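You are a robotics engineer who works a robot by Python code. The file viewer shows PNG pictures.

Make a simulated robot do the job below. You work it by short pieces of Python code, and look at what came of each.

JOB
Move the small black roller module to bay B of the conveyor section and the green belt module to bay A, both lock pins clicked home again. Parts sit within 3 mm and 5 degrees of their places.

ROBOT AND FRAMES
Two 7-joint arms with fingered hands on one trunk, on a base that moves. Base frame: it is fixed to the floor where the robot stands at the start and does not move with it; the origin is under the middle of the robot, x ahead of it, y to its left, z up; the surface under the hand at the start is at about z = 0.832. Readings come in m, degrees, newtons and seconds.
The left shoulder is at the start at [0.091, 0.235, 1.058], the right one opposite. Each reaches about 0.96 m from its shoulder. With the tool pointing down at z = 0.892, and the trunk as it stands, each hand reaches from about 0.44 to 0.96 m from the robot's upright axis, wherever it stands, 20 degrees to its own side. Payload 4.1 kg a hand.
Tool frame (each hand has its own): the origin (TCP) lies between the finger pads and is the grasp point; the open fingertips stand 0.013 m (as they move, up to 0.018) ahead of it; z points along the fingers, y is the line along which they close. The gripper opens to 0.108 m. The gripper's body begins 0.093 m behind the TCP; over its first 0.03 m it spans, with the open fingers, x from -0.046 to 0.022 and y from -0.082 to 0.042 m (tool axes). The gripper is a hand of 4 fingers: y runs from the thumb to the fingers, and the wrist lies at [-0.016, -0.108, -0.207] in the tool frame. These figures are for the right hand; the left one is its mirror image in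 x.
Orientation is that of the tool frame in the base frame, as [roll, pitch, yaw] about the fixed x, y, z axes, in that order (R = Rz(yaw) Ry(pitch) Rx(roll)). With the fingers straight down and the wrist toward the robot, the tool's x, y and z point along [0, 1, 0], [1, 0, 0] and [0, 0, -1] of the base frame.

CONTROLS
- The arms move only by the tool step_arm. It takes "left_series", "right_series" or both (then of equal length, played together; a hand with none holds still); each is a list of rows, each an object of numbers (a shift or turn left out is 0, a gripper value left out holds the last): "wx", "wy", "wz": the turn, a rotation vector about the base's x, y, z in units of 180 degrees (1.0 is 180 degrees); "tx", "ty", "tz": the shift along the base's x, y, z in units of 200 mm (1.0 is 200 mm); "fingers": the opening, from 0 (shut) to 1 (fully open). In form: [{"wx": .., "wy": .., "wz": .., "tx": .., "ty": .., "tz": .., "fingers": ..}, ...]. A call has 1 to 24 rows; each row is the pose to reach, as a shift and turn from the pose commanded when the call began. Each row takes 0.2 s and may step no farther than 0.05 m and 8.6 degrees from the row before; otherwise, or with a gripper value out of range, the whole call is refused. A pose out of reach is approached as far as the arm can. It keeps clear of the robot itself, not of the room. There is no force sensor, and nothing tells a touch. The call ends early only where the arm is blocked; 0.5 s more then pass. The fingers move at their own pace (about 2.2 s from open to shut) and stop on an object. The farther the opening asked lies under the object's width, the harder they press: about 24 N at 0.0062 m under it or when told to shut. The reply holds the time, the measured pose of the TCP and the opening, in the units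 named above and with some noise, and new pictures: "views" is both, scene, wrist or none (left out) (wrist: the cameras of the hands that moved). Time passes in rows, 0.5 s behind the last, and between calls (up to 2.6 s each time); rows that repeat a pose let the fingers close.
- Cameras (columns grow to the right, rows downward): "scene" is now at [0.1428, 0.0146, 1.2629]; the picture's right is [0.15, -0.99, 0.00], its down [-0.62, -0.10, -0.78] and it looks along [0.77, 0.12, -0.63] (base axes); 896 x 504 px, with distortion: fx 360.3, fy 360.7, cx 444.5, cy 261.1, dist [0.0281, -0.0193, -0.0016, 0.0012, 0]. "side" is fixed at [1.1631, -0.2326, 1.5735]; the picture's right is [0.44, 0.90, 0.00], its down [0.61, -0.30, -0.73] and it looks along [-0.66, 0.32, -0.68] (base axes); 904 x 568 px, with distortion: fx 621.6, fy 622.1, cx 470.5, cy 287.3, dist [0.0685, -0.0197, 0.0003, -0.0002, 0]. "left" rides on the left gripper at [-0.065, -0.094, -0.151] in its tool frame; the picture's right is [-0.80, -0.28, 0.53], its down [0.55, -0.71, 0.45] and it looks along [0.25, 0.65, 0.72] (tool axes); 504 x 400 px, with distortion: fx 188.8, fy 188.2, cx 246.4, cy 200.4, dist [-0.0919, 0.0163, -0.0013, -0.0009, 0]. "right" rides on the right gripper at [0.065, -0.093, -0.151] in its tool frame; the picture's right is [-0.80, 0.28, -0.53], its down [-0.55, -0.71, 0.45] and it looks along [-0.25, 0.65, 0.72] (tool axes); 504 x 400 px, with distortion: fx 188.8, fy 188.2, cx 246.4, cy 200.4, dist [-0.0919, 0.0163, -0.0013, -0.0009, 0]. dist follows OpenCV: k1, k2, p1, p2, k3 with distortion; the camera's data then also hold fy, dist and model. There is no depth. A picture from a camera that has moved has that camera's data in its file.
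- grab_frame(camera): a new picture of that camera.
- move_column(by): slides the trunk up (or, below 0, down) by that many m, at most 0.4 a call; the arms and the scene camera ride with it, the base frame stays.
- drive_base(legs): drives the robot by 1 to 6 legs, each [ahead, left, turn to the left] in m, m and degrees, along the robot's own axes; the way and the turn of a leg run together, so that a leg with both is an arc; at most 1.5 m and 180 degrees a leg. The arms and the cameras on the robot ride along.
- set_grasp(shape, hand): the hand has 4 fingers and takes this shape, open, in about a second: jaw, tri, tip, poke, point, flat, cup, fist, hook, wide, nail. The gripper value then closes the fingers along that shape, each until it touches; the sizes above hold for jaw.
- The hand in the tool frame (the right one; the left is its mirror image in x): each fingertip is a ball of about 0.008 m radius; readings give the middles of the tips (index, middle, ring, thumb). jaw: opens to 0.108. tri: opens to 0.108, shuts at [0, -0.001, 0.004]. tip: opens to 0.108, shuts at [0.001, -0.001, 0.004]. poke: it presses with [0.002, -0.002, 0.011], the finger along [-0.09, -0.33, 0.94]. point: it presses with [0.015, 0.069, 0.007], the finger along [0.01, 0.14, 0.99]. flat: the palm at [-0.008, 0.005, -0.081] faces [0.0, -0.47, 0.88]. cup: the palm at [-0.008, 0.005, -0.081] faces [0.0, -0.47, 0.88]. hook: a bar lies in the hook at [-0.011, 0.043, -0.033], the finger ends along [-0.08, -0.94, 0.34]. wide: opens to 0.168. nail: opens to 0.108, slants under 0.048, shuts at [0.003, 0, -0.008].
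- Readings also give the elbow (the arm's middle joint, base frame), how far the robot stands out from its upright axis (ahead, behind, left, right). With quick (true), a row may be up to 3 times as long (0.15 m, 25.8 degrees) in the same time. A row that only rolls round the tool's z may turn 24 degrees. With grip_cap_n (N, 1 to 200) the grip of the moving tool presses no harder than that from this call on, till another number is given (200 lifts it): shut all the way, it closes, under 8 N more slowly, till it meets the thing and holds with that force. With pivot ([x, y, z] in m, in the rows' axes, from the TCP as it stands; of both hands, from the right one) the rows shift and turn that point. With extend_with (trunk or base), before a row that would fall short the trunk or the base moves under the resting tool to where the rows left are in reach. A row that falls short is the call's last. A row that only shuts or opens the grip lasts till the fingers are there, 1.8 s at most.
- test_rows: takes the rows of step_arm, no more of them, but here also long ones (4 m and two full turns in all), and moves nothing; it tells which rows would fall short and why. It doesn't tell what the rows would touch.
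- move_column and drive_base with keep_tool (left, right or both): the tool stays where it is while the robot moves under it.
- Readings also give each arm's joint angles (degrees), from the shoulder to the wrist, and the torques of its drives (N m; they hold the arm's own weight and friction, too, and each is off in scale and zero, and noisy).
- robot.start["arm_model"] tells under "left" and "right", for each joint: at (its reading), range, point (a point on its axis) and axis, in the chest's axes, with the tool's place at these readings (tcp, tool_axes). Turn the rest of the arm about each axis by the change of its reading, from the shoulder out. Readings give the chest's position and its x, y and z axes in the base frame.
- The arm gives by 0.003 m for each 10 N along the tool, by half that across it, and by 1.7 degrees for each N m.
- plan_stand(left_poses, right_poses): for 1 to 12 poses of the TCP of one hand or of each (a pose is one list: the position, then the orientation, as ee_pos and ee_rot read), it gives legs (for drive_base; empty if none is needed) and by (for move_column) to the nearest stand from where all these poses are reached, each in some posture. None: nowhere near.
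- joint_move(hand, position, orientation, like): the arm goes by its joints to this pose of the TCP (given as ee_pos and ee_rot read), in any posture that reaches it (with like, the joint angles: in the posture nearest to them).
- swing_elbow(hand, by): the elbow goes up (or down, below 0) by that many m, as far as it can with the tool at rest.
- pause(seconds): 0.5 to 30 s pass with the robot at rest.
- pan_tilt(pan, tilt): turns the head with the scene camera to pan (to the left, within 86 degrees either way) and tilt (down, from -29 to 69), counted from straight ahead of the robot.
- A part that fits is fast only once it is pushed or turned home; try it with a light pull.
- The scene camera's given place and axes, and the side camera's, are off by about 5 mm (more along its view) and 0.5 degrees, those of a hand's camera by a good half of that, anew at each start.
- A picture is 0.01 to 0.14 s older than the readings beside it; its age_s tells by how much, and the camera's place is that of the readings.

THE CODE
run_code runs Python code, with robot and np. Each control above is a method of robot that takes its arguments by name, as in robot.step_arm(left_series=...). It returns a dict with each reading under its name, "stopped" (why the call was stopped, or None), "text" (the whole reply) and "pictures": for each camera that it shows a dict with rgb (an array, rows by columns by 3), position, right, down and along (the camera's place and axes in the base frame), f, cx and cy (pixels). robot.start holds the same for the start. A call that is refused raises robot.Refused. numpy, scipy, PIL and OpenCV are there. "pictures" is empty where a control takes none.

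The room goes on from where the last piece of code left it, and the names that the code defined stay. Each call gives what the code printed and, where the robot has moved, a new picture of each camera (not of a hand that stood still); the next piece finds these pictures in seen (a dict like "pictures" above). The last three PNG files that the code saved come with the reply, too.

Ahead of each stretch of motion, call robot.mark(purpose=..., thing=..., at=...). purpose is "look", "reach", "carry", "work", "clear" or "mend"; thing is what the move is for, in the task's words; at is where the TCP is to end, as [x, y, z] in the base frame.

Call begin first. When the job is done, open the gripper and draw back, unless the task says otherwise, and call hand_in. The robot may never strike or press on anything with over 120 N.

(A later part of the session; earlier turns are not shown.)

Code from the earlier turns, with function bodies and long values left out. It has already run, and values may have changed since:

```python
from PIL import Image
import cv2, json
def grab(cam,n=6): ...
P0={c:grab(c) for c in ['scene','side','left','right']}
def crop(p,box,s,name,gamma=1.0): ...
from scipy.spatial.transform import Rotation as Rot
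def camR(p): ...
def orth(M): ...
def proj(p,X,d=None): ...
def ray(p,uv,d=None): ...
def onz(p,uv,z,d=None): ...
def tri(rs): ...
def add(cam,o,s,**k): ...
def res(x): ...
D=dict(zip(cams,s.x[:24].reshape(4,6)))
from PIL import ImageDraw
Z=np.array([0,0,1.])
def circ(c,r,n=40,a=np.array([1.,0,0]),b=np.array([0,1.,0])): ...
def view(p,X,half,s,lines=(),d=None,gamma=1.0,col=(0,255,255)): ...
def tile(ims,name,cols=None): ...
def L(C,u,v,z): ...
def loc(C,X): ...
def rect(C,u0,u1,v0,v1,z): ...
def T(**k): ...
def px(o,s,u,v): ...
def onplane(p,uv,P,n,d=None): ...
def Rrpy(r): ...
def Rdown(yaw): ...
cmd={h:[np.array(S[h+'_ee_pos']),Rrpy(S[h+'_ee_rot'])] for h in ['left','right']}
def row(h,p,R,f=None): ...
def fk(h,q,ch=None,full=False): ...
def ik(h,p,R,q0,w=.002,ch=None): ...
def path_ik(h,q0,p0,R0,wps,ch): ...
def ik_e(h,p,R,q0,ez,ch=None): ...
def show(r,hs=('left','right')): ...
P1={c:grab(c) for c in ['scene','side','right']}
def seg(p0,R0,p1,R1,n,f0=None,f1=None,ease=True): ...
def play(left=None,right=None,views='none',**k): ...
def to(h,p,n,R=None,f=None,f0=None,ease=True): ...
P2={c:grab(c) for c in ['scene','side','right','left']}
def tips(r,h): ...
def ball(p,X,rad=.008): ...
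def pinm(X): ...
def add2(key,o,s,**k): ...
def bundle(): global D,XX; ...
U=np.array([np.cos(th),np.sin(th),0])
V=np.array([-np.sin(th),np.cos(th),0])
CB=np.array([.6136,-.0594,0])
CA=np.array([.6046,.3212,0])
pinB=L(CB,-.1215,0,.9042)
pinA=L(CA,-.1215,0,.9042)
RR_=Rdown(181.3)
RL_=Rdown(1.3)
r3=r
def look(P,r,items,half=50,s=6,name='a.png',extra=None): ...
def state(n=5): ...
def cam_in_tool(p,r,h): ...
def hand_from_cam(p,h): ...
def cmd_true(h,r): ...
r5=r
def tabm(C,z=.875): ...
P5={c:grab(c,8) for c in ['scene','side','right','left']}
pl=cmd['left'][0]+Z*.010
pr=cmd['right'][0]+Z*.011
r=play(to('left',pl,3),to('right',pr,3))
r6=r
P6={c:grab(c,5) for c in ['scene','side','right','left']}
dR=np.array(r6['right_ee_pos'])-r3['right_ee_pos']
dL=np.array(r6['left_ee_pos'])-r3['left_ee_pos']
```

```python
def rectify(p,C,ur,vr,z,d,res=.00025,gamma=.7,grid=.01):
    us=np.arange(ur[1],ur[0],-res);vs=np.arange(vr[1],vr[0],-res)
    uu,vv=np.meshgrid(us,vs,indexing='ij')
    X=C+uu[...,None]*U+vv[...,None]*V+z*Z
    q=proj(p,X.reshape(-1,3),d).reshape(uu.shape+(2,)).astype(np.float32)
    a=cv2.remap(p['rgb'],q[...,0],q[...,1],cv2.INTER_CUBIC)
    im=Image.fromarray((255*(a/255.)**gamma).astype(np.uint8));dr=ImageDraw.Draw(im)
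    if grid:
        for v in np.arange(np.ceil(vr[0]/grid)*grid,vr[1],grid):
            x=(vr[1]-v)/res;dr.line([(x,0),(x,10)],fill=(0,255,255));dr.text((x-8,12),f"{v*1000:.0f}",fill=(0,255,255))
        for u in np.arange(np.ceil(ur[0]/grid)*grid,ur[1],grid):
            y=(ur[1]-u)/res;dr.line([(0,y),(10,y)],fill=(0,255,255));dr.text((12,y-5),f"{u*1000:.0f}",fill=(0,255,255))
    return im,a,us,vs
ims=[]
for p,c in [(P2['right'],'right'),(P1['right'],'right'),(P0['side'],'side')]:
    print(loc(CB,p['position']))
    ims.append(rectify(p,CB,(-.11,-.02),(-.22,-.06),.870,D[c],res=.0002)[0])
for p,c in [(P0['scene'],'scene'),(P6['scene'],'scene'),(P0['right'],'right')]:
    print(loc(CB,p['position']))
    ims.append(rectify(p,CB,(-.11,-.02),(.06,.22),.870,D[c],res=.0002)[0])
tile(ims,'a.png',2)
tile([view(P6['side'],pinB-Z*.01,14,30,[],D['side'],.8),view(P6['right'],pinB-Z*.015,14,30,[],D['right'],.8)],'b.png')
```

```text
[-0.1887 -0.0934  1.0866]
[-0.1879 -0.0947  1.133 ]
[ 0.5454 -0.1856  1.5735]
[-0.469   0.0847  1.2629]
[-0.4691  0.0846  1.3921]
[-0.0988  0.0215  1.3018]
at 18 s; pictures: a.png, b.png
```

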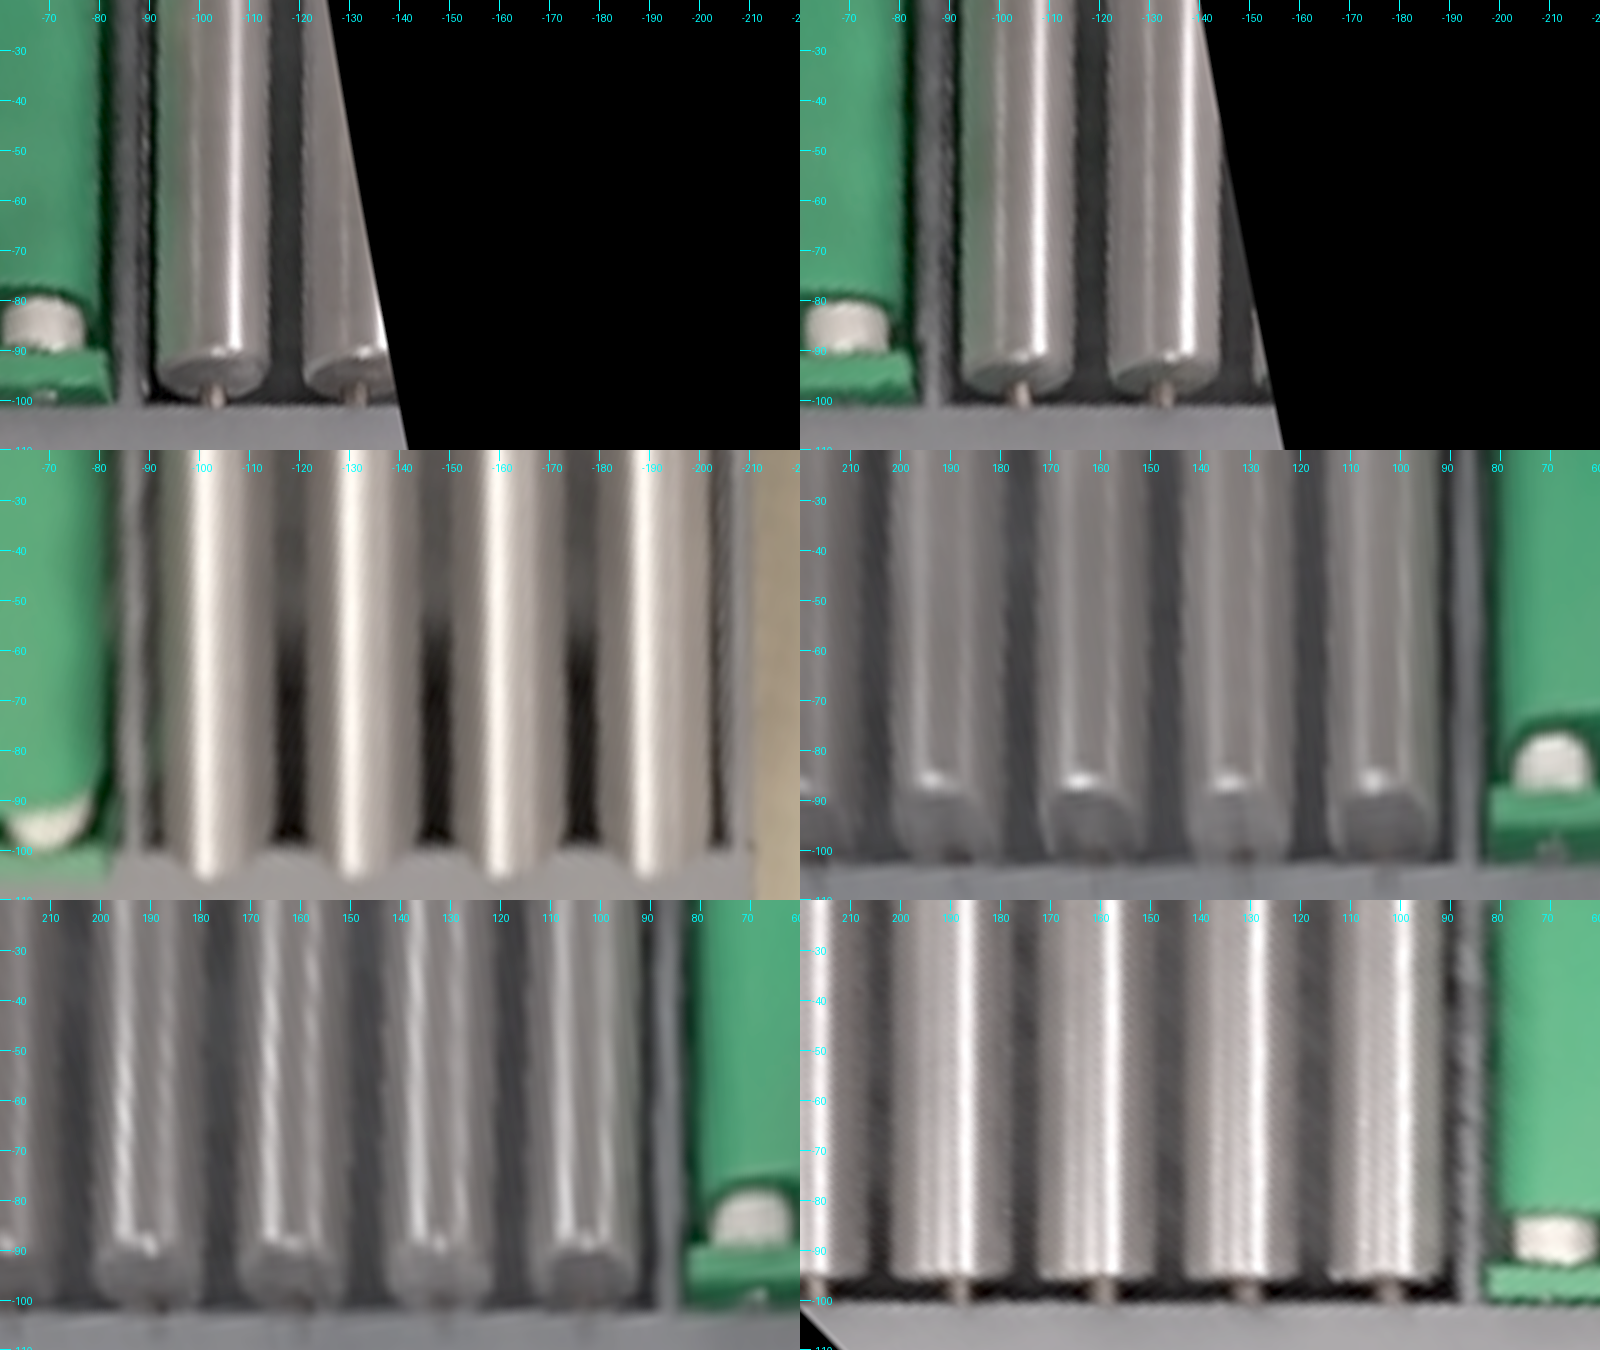

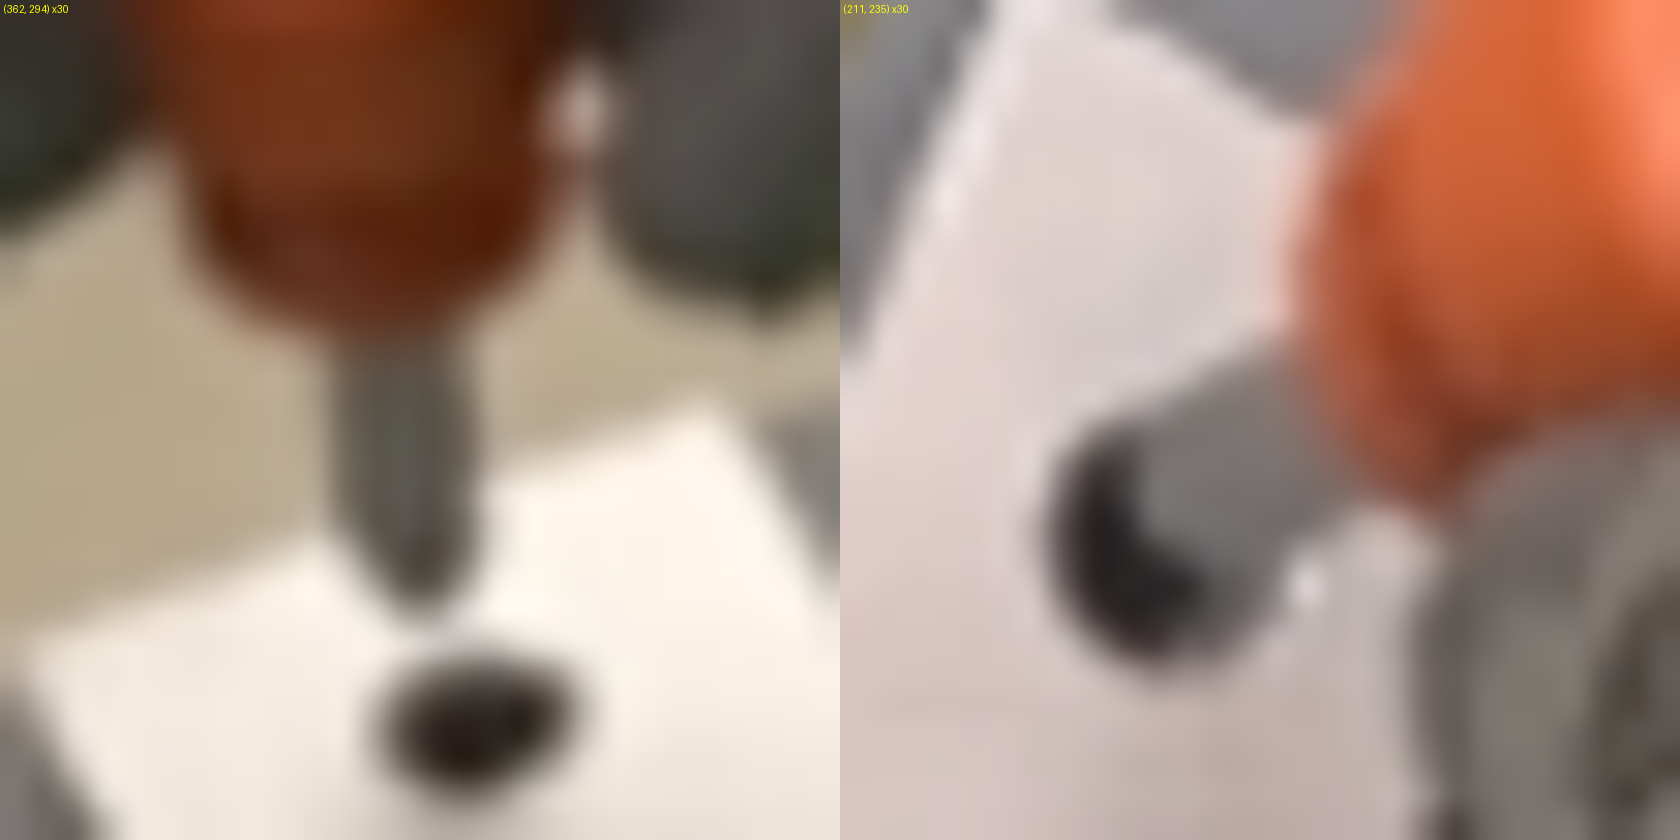

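```python
pl=np.array([.4818,.3186,.9090])
robot.mark(purpose='carry',thing='lock pin A back into its hole for now; lock pin B held aside',at=list(pl))
wl=to('left',pl,6)+[(pl,RL_,None)]*2
p0=cmd['right'][0];waitR=np.array([.50,-.27,.985])
def bez(pts,n,R0,R1=None,f0=None,f1=None):
    pts=np.array(pts);out=[];R1=R0 if R1 is None else R1;w=(R1*R0.inv()).as_rotvec()
    def B(t):
        q=pts.copy()
        while len(q)>1:q=q[:-1]*(1-t)+q[1:]*t
        return q[0]
    ts=np.linspace(0,1,400);c=np.array([B(t) for t in ts]);l=np.r_[0,np.cumsum(np.linalg.norm(np.diff(c,axis=0),axis=1))]
    for k in range(1,n+1):
        s=k/n;s=.35*s+.65*s*s*(3-2*s)
        t=np.interp(s*l[-1],l,ts);out.append((B(t) if k<n else pts[-1],Rot.from_rotvec(w*s)*R0,None if f1 is None else f0+(f1-f0)*k/n))
    return out
wr=bez([p0,p0+Z*.05,p0+[0,-.05,.055],waitR],8,RR_)
r=play(wl,wr);r7=r
P7={c:grab(c,4) for c in ['scene','side','right','left']}
tile([view(P7[c],pinA,32,9,pinm(pinA)+tabm(CA),D[c],.7) for c in ['scene','side','left']],'a.png')
```

```text
left err mm [-0.2 -1.8  3. ] deg [-0.19 -0.3   0.2 ]
right err mm [-1.2 -1.1  1.3] deg [-0.   0.1  0.2]
stopped None t 20.7 chest [0.0033, -0.0009, 1.1727]
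left [0.4816, 0.3168, 0.912] [179.8, -0.3, 1.5] w 0.0168 elbow [0.1971, 0.5844, 1.0492] 
   q [20.5, 67.9, -11.3, 123.2, 103.5, -81.0, -43.3] tq [11.8, 14.03, 8.01, 1.97, -0.13, 0.3, 0.07] 
   tips [[-0.0096, 0.0151, 0.0036], [0.0097, 0.0173, 0.0043], [0.0269, 0.0099, 0.0003], [0.0007, -0.018, 0.0027]]
right [0.4988, -0.2711, 0.9863] [180.0, -0.1, -178.5] w 0.017 elbow [0.2446, -0.5875, 1.1957] 
   q [52.9, 82.8, -43.7, 123.2, 119.1, -65.5, -43.3] tq [17.81, 9.71, 8.79, 0.68, -0.24, 0.37, -0.1] 
   tips [[0.0095, 0.0175, 0.0047], [-0.0101, 0.0161, 0.005], [-0.0274, 0.0116, -0.0005], [-0.001, -0.0177, 0.0029]]
at 21 s; pictures: scene, right, left, side, a.png
```

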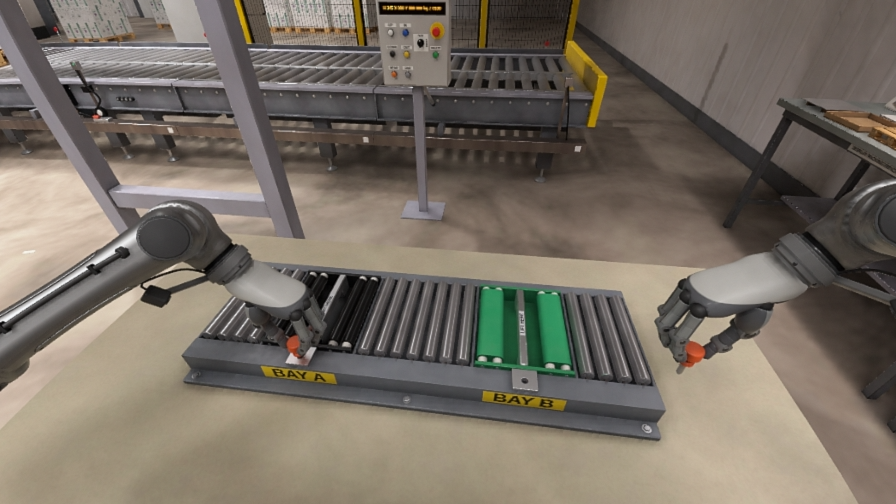

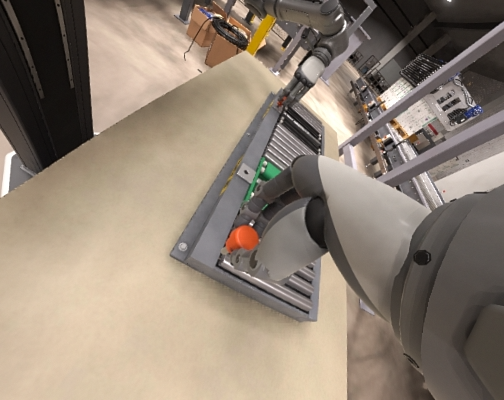

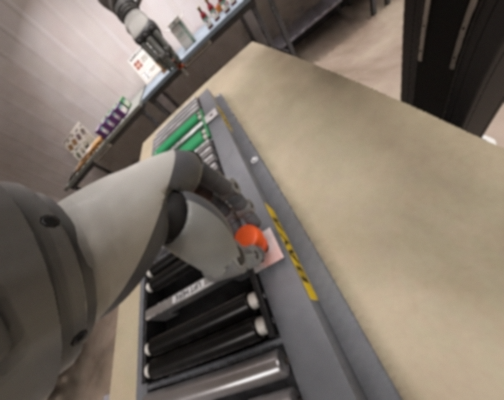

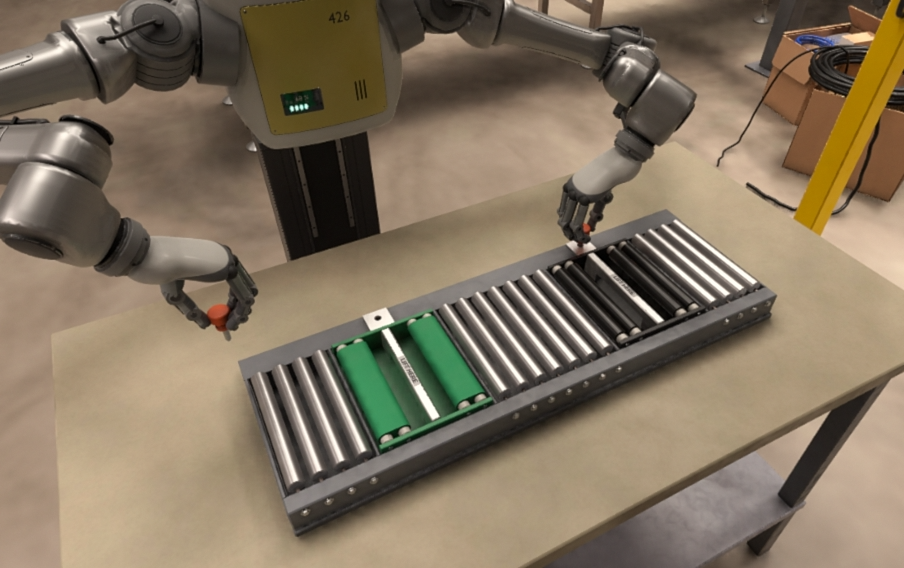

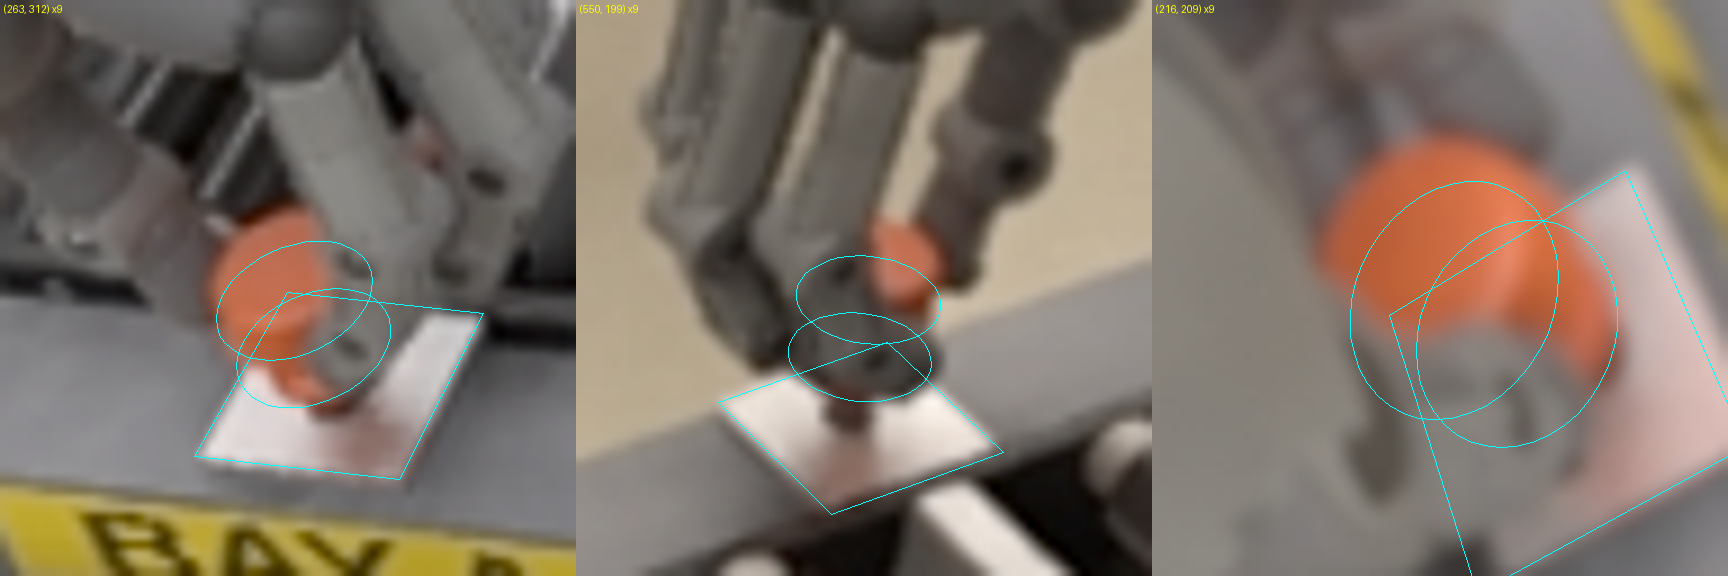

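```python
p0=cmd['left'][0].copy()
robot.mark(purpose='clear',thing='lock pin A',at=list(p0+Z*.04))
r=play([(p0,RL_,.40)]+seg(p0,RL_,p0+Z*.035,RL_,2,None,.40,ease=False))
p0=cmd['left'][0].copy()
preB=L(CB,.005,0,.905)
robot.mark(purpose='reach',thing='lift bar of the green belt module',at=list(L(CB,.005,0,.875)))
wl=bez([p0,p0+[.01,-.03,.03],preB+[0,.05,.07],preB],15,RL_,None,.40,.205)
r=play(wl);r8=r
P8={c:grab(c,4) for c in ['scene','side','right','left']}
def barm(C,z=.8777): return [rect(C,-.0915,.0915,-.006,.006,z)]
def modm(C,z=.8777): return [rect(C,-.0985,.0985,-.082,.082,z)]+barm(C,z)+tabm(C,z-.0027)
tile([view(P8[c],preB-Z*.01,50,6,modm(CB)+[ball(P8[c],t) for t in tips(r8,'left')],D[c],.7) for c in ['scene','side','left']]+[view(P8[c],pinA,25,12,pinm(pinA),D[c],.7) for c in ['scene','side']],'a.png',3)
```

```text
left err mm [1.2 0.4 0.9] deg [-0.2 -0.2  0.2]
stopped None t 22.8 chest [0.0038, -0.0008, 1.1726]
left [0.483, 0.319, 0.9449] [179.8, -0.2, 1.5] w 0.0421 elbow [0.1975, 0.5875, 1.0673] 
   q [23.1, 69.8, -9.4, 123.4, 107.3, -82.7, -41.3] tq [14.35, 14.77, 9.9, 1.37, -0.14, 0.45, 0.07] 
   tips [[-0.0093, 0.0291, 0.0043], [0.0097, 0.0298, 0.0038], [0.0269, 0.0292, -0.0004], [0.0031, -0.0291, 0.0031]]
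left err mm [ 0.5 -0.5 -0.8] deg [ 0.  -0.1  0. ]
stopped None t 27.1 chest [0.0043, -0.0019, 1.1719]
left [0.6191, -0.0598, 0.9042] [-180.0, -0.1, 1.3] w 0.0218 elbow [0.4273, 0.3147, 1.0167] 
   q [58.9, 24.5, -45.9, 96.8, 75.6, -76.1, -18.9] tq [23.58, 4.64, 10.11, 4.51, -0.66, 0.64, 0.12] 
   tips [[-0.0081, 0.0198, 0.005], [0.0102, 0.019, 0.0045], [0.0268, 0.0185, 0.0005], [-0.0001, -0.0188, 0.0029]]
at 27 s; pictures: scene, left, side, a.png
```

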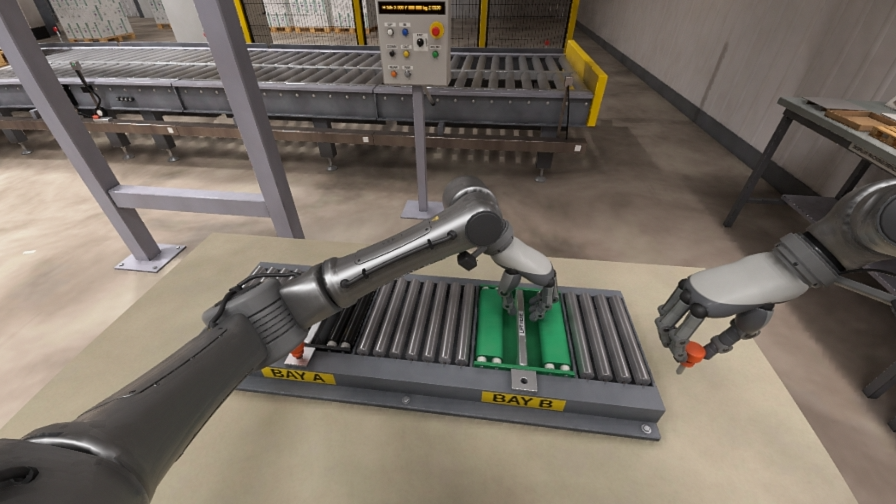

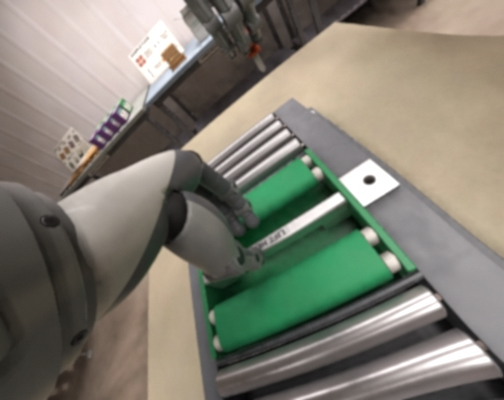

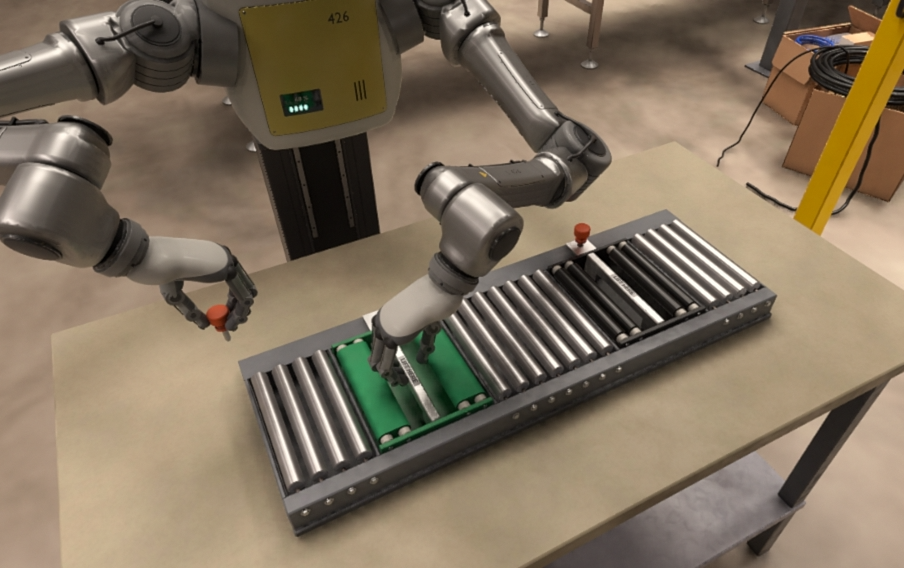

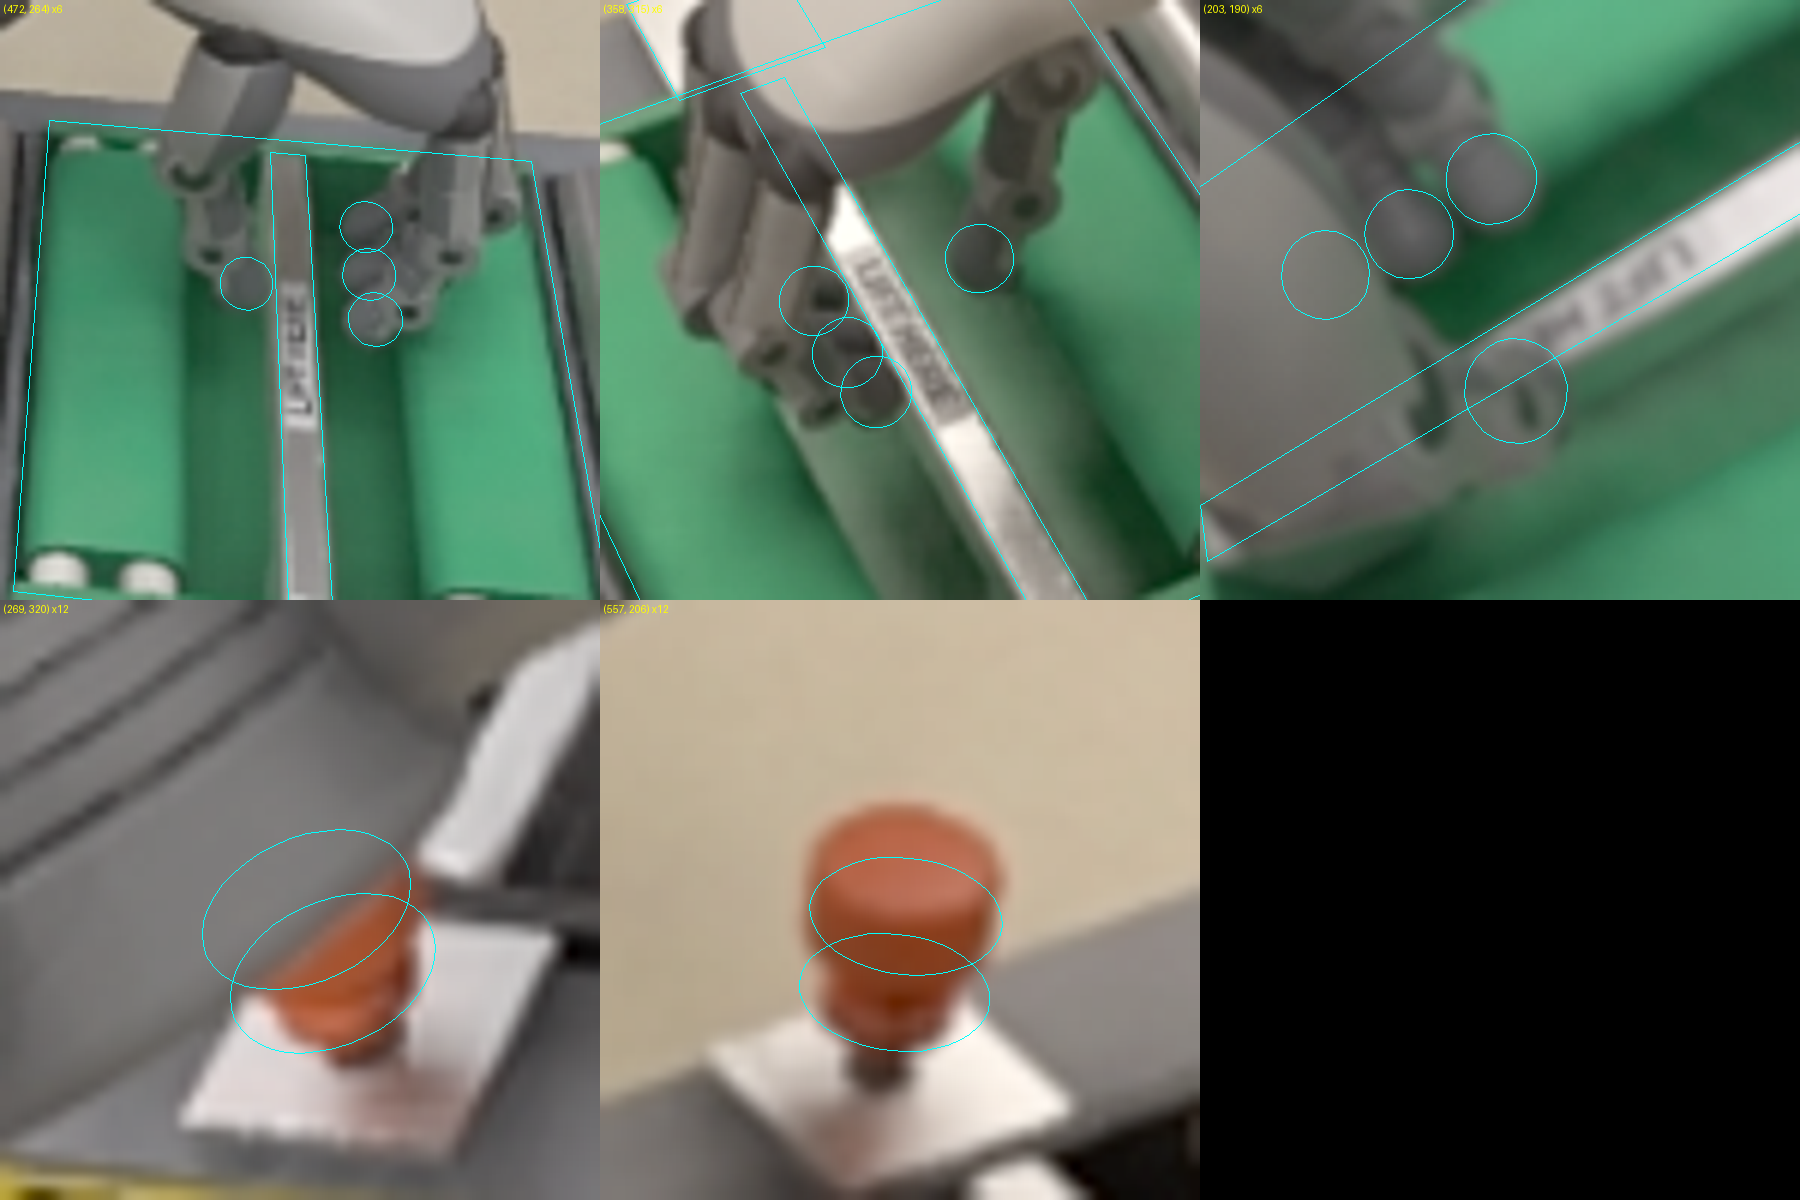

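```python
gG=L(CB,-.004,0,.8712)
robot.mark(purpose='reach',thing='lift bar of the green belt module',at=list(gG))
p0=cmd['left'][0].copy()
wl=[(L(CB,0,0,.895),RL_,.205),(L(CB,-.004,0,.884),RL_,.205),(L(CB,-.004,0,.878),RL_,.16),(L(CB,-.004,0,.874),RL_,.16),(gG,RL_,.16),(gG,RL_,0.)]
r=play(wl);r9=r
P9={c:grab(c,4) for c in ['scene','side','left']}
tile([view(P9[c],gG,75,4,modm(CB)+[ball(P9[c],t) for t in tips(r9,'left')],D[c],.7) for c in ['scene','side','left']],'a.png',3)
```

```text
left err mm [0.7 0.5 5.5] deg [-0.59 -0.51 -0.  ]
stopped None t 29.2 chest [0.0038, -0.0009, 1.1718]
left [0.6103, -0.059, 0.8767] [179.4, -0.5, 1.3] w 0.0122 elbow [0.4158, 0.3193, 0.9996] 
   q [55.9, 24.3, -47.4, 97.5, 73.3, -73.8, -19.9] tq [19.2, 2.8, 5.81, 2.62, -0.21, -0.16, 0.09] 
   tips [[-0.0081, 0.0121, 0.0042], [0.0108, 0.0127, 0.0032], [0.0282, 0.0123, 0.0002], [0.0004, -0.0119, 0.0017]]
at 29 s; pictures: scene, left, side, a.png
```

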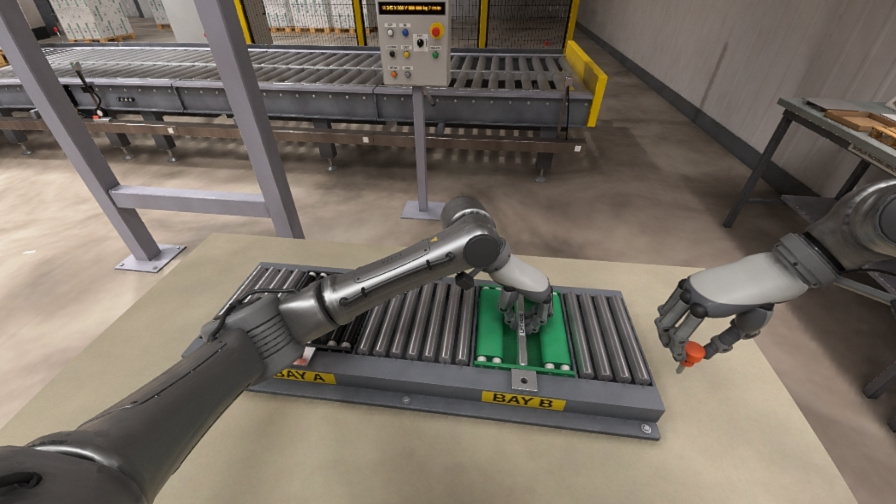

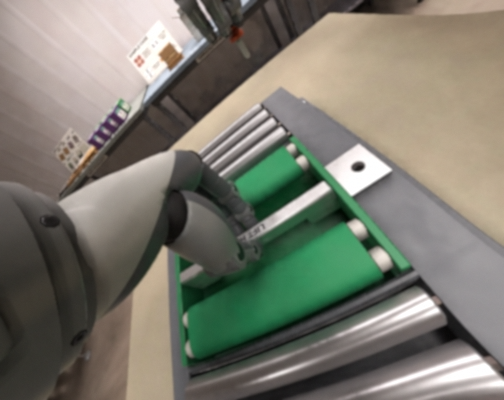

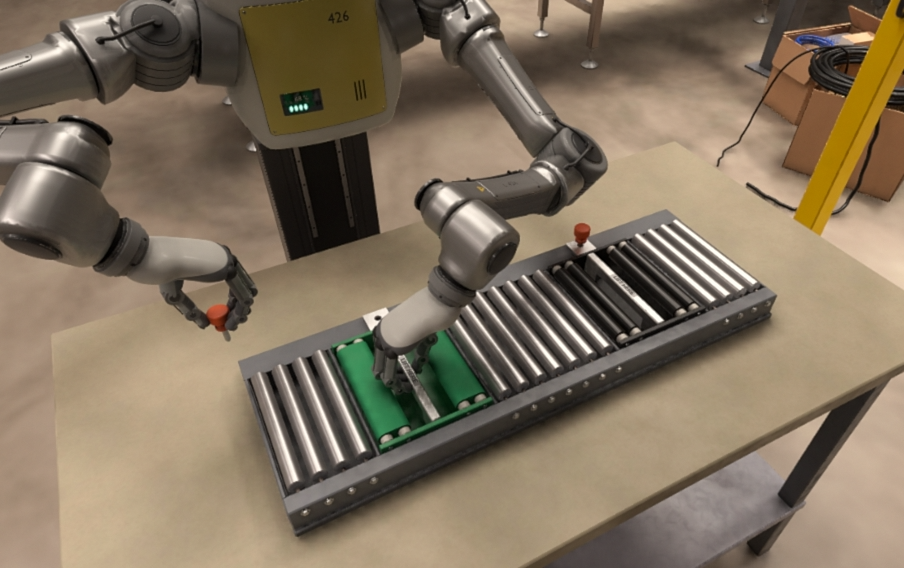

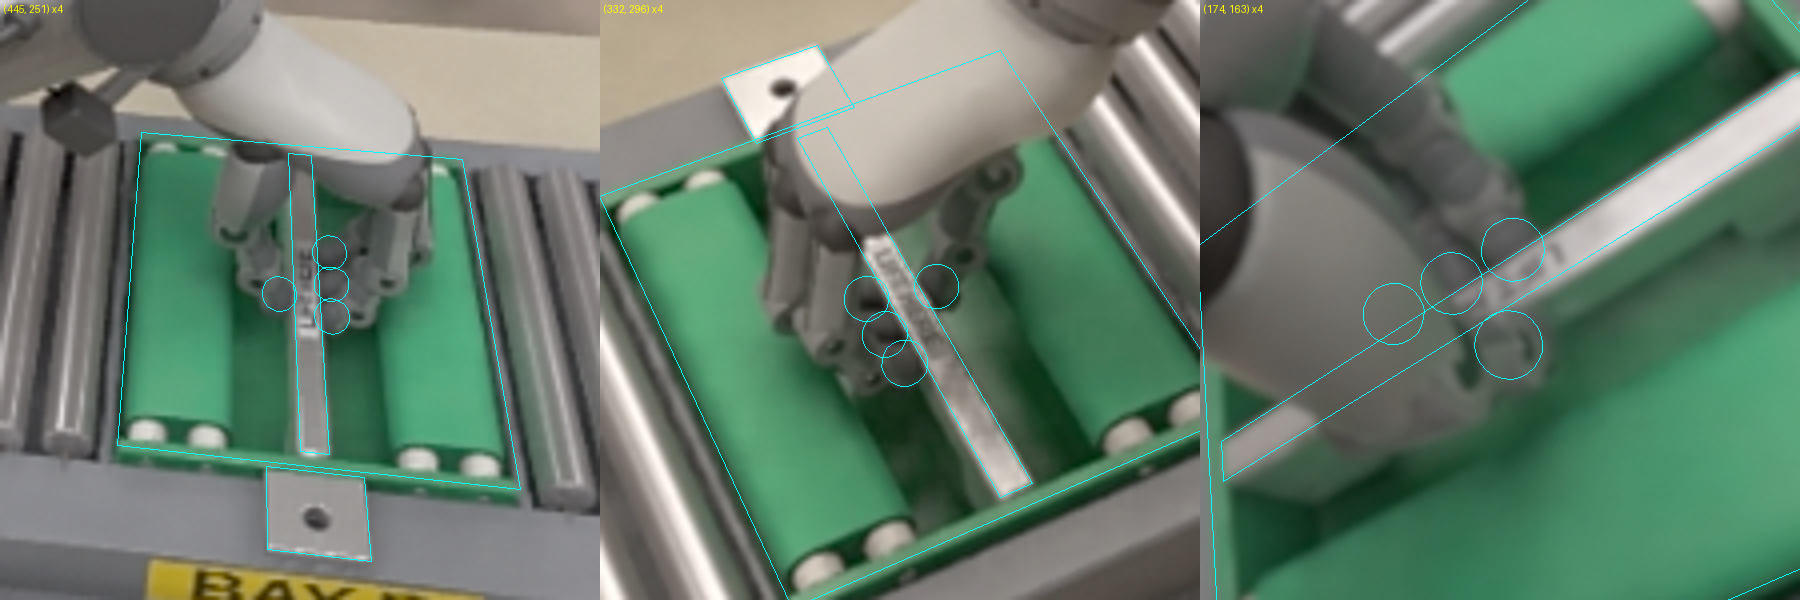

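```python
robot.mark(purpose='mend',thing='deeper grip on the lift bar of the green belt module',at=list(gG))
r=play([(gG,RL_,.14),(gG-Z*.001,RL_,.14)]);r10=r
P10={c:grab(c,4) for c in ['scene','side','left']}
tile([view(P10[c],gG,40,8,[ball(P10[c],t) for t in tips(r10,'left')],D[c],.6) for c in ['scene','side','left']],'a.png',3)
```

```text
left err mm [ 0.3 -0.   6.3] deg [-0.39 -0.41  0.2 ]
stopped None t 30.1 chest [0.0043, -0.001, 1.1718]
left [0.6099, -0.0595, 0.8765] [179.6, -0.4, 1.5] w 0.0158 elbow [0.4158, 0.3193, 0.9996] 
   q [55.9, 24.3, -47.4, 97.7, 73.1, -73.8, -19.5] tq [18.21, 2.31, 5.39, 3.9, 0.13, -0.18, 0.15] 
   tips [[-0.0077, 0.0136, 0.004], [0.0091, 0.0118, 0.0024], [0.0284, 0.0144, 0.0001], [0.0007, -0.0149, 0.0026]]
at 30 s; pictures: scene, left, side, a.png
```

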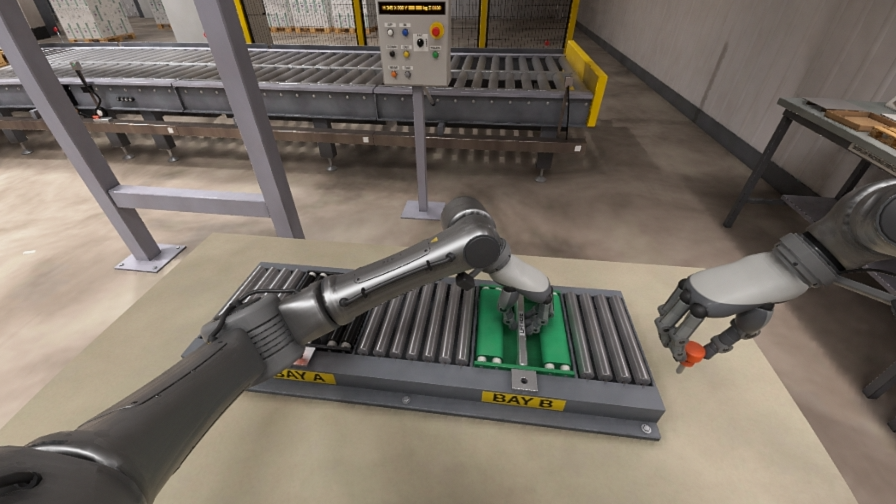

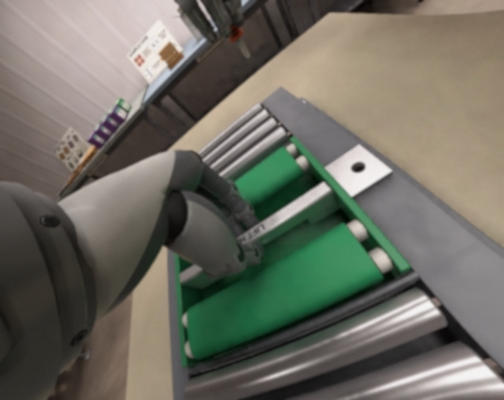

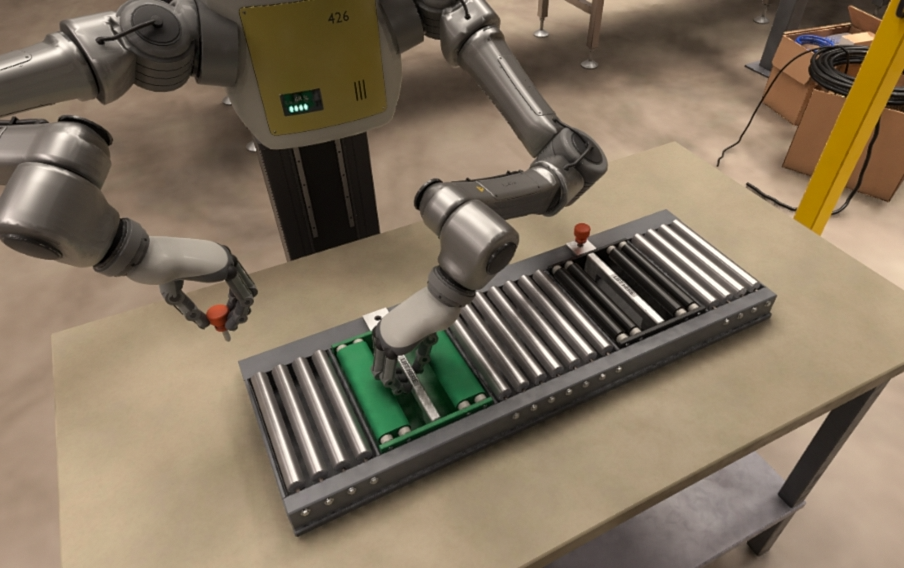

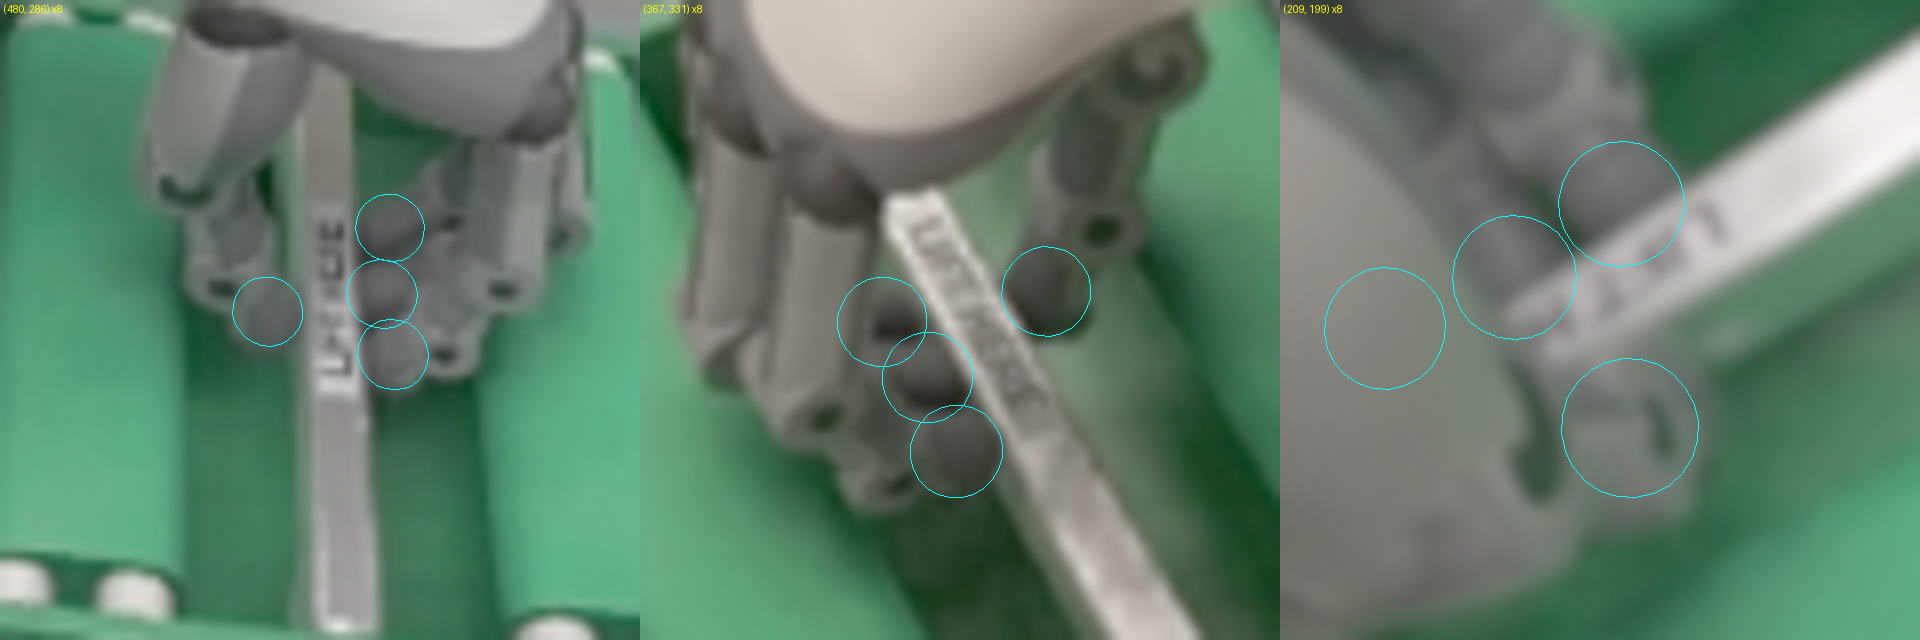

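```python
Rt=Rrpy(r10['left_ee_rot']);pt=np.array(r10['left_ee_pos'])
def intool(c,uv,x):
    X=onplane(P10[c],uv,pt+Rt.apply([x,0,0]),Rt.apply([1,0,0]),D[c]);return Rt.inv().apply(X-pt)*1000,loc(CB,X)
for nm,c,o,uv,x in [('idx DIP','scene',(480,286),(443,355),-.015),('idx PIP','scene',(480,286),(503,290),-.016),('th DIP','scene',(480,286),(222,289),-.007),('th 2','scene',(480,286),(185,188),-.008),('mid PIP','scene',(480,286),(565,235),.002),('ring DIP?','scene',(480,286),(450,223),.021),
   ('ring DIP','side',(367,331),(253,486),.035),('ring PIP','side',(367,331),(182,417),.036),('th DIP','side',(367,331),(460,230),.008),('th2','side',(367,331),(510,70),.01)]:
    print(nm,*intool(c,px(o,8,*uv),x))
# belt profile from the earlier close right-hand view
def beltline(C,v,z,r,u):
    return circ(L(C,u,v,z),r,40,V,Z)
lines=[beltline(CB,v,.871,.0115,u) for v in (-.069,-.044,.044,.069) for u in (-.082,.082)]
tile([view(P0['scene'],L(CB,-.082,0,.87),(70,25),12,lines,D['scene'],.7),view(P0['side'],L(CB,.082,0,.87),(70,35),12,lines,D['side'],.7)],'a.png',1)
tile([view(P7['side'],np.array(r7['right_ee_pos'])+Z*.02,50,9,[],gamma=.6),view(P7['scene'],np.array(r7['right_ee_pos'])+Z*.02,50,9,[],gamma=.6)],'b.png')
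```

```text
idx DIP [-15.      23.0242  -5.7197] [-0.0187 -0.0231  0.8823]
idx PIP [-16.      32.428  -29.9951] [-0.0198 -0.0323  0.9066]
th DIP [ -7.     -26.9589 -12.3199] [-0.0109  0.027   0.8886]
th 2 [ -8.     -38.2971 -45.3174] [-0.0122  0.0386  0.9215]
mid PIP [  2.      47.4948 -30.1652] [-0.0017 -0.0473  0.907 ]
ring DIP? [ 21.      26.3221 -11.012 ] [ 0.0173 -0.0262  0.8878]
ring DIP [35.     28.5282 -6.3318] [ 0.0314 -0.0284  0.8833]
ring PIP [ 36.      39.5182 -32.5672] [ 0.0322 -0.0392  0.9096]
th DIP [  8.     -23.3    -17.1743] [0.0041 0.0234 0.8936]
th2 [ 10.     -34.0192 -55.4334] [0.0058 0.0344 0.9318]
at 30 s; pictures: a.png, b.png
```

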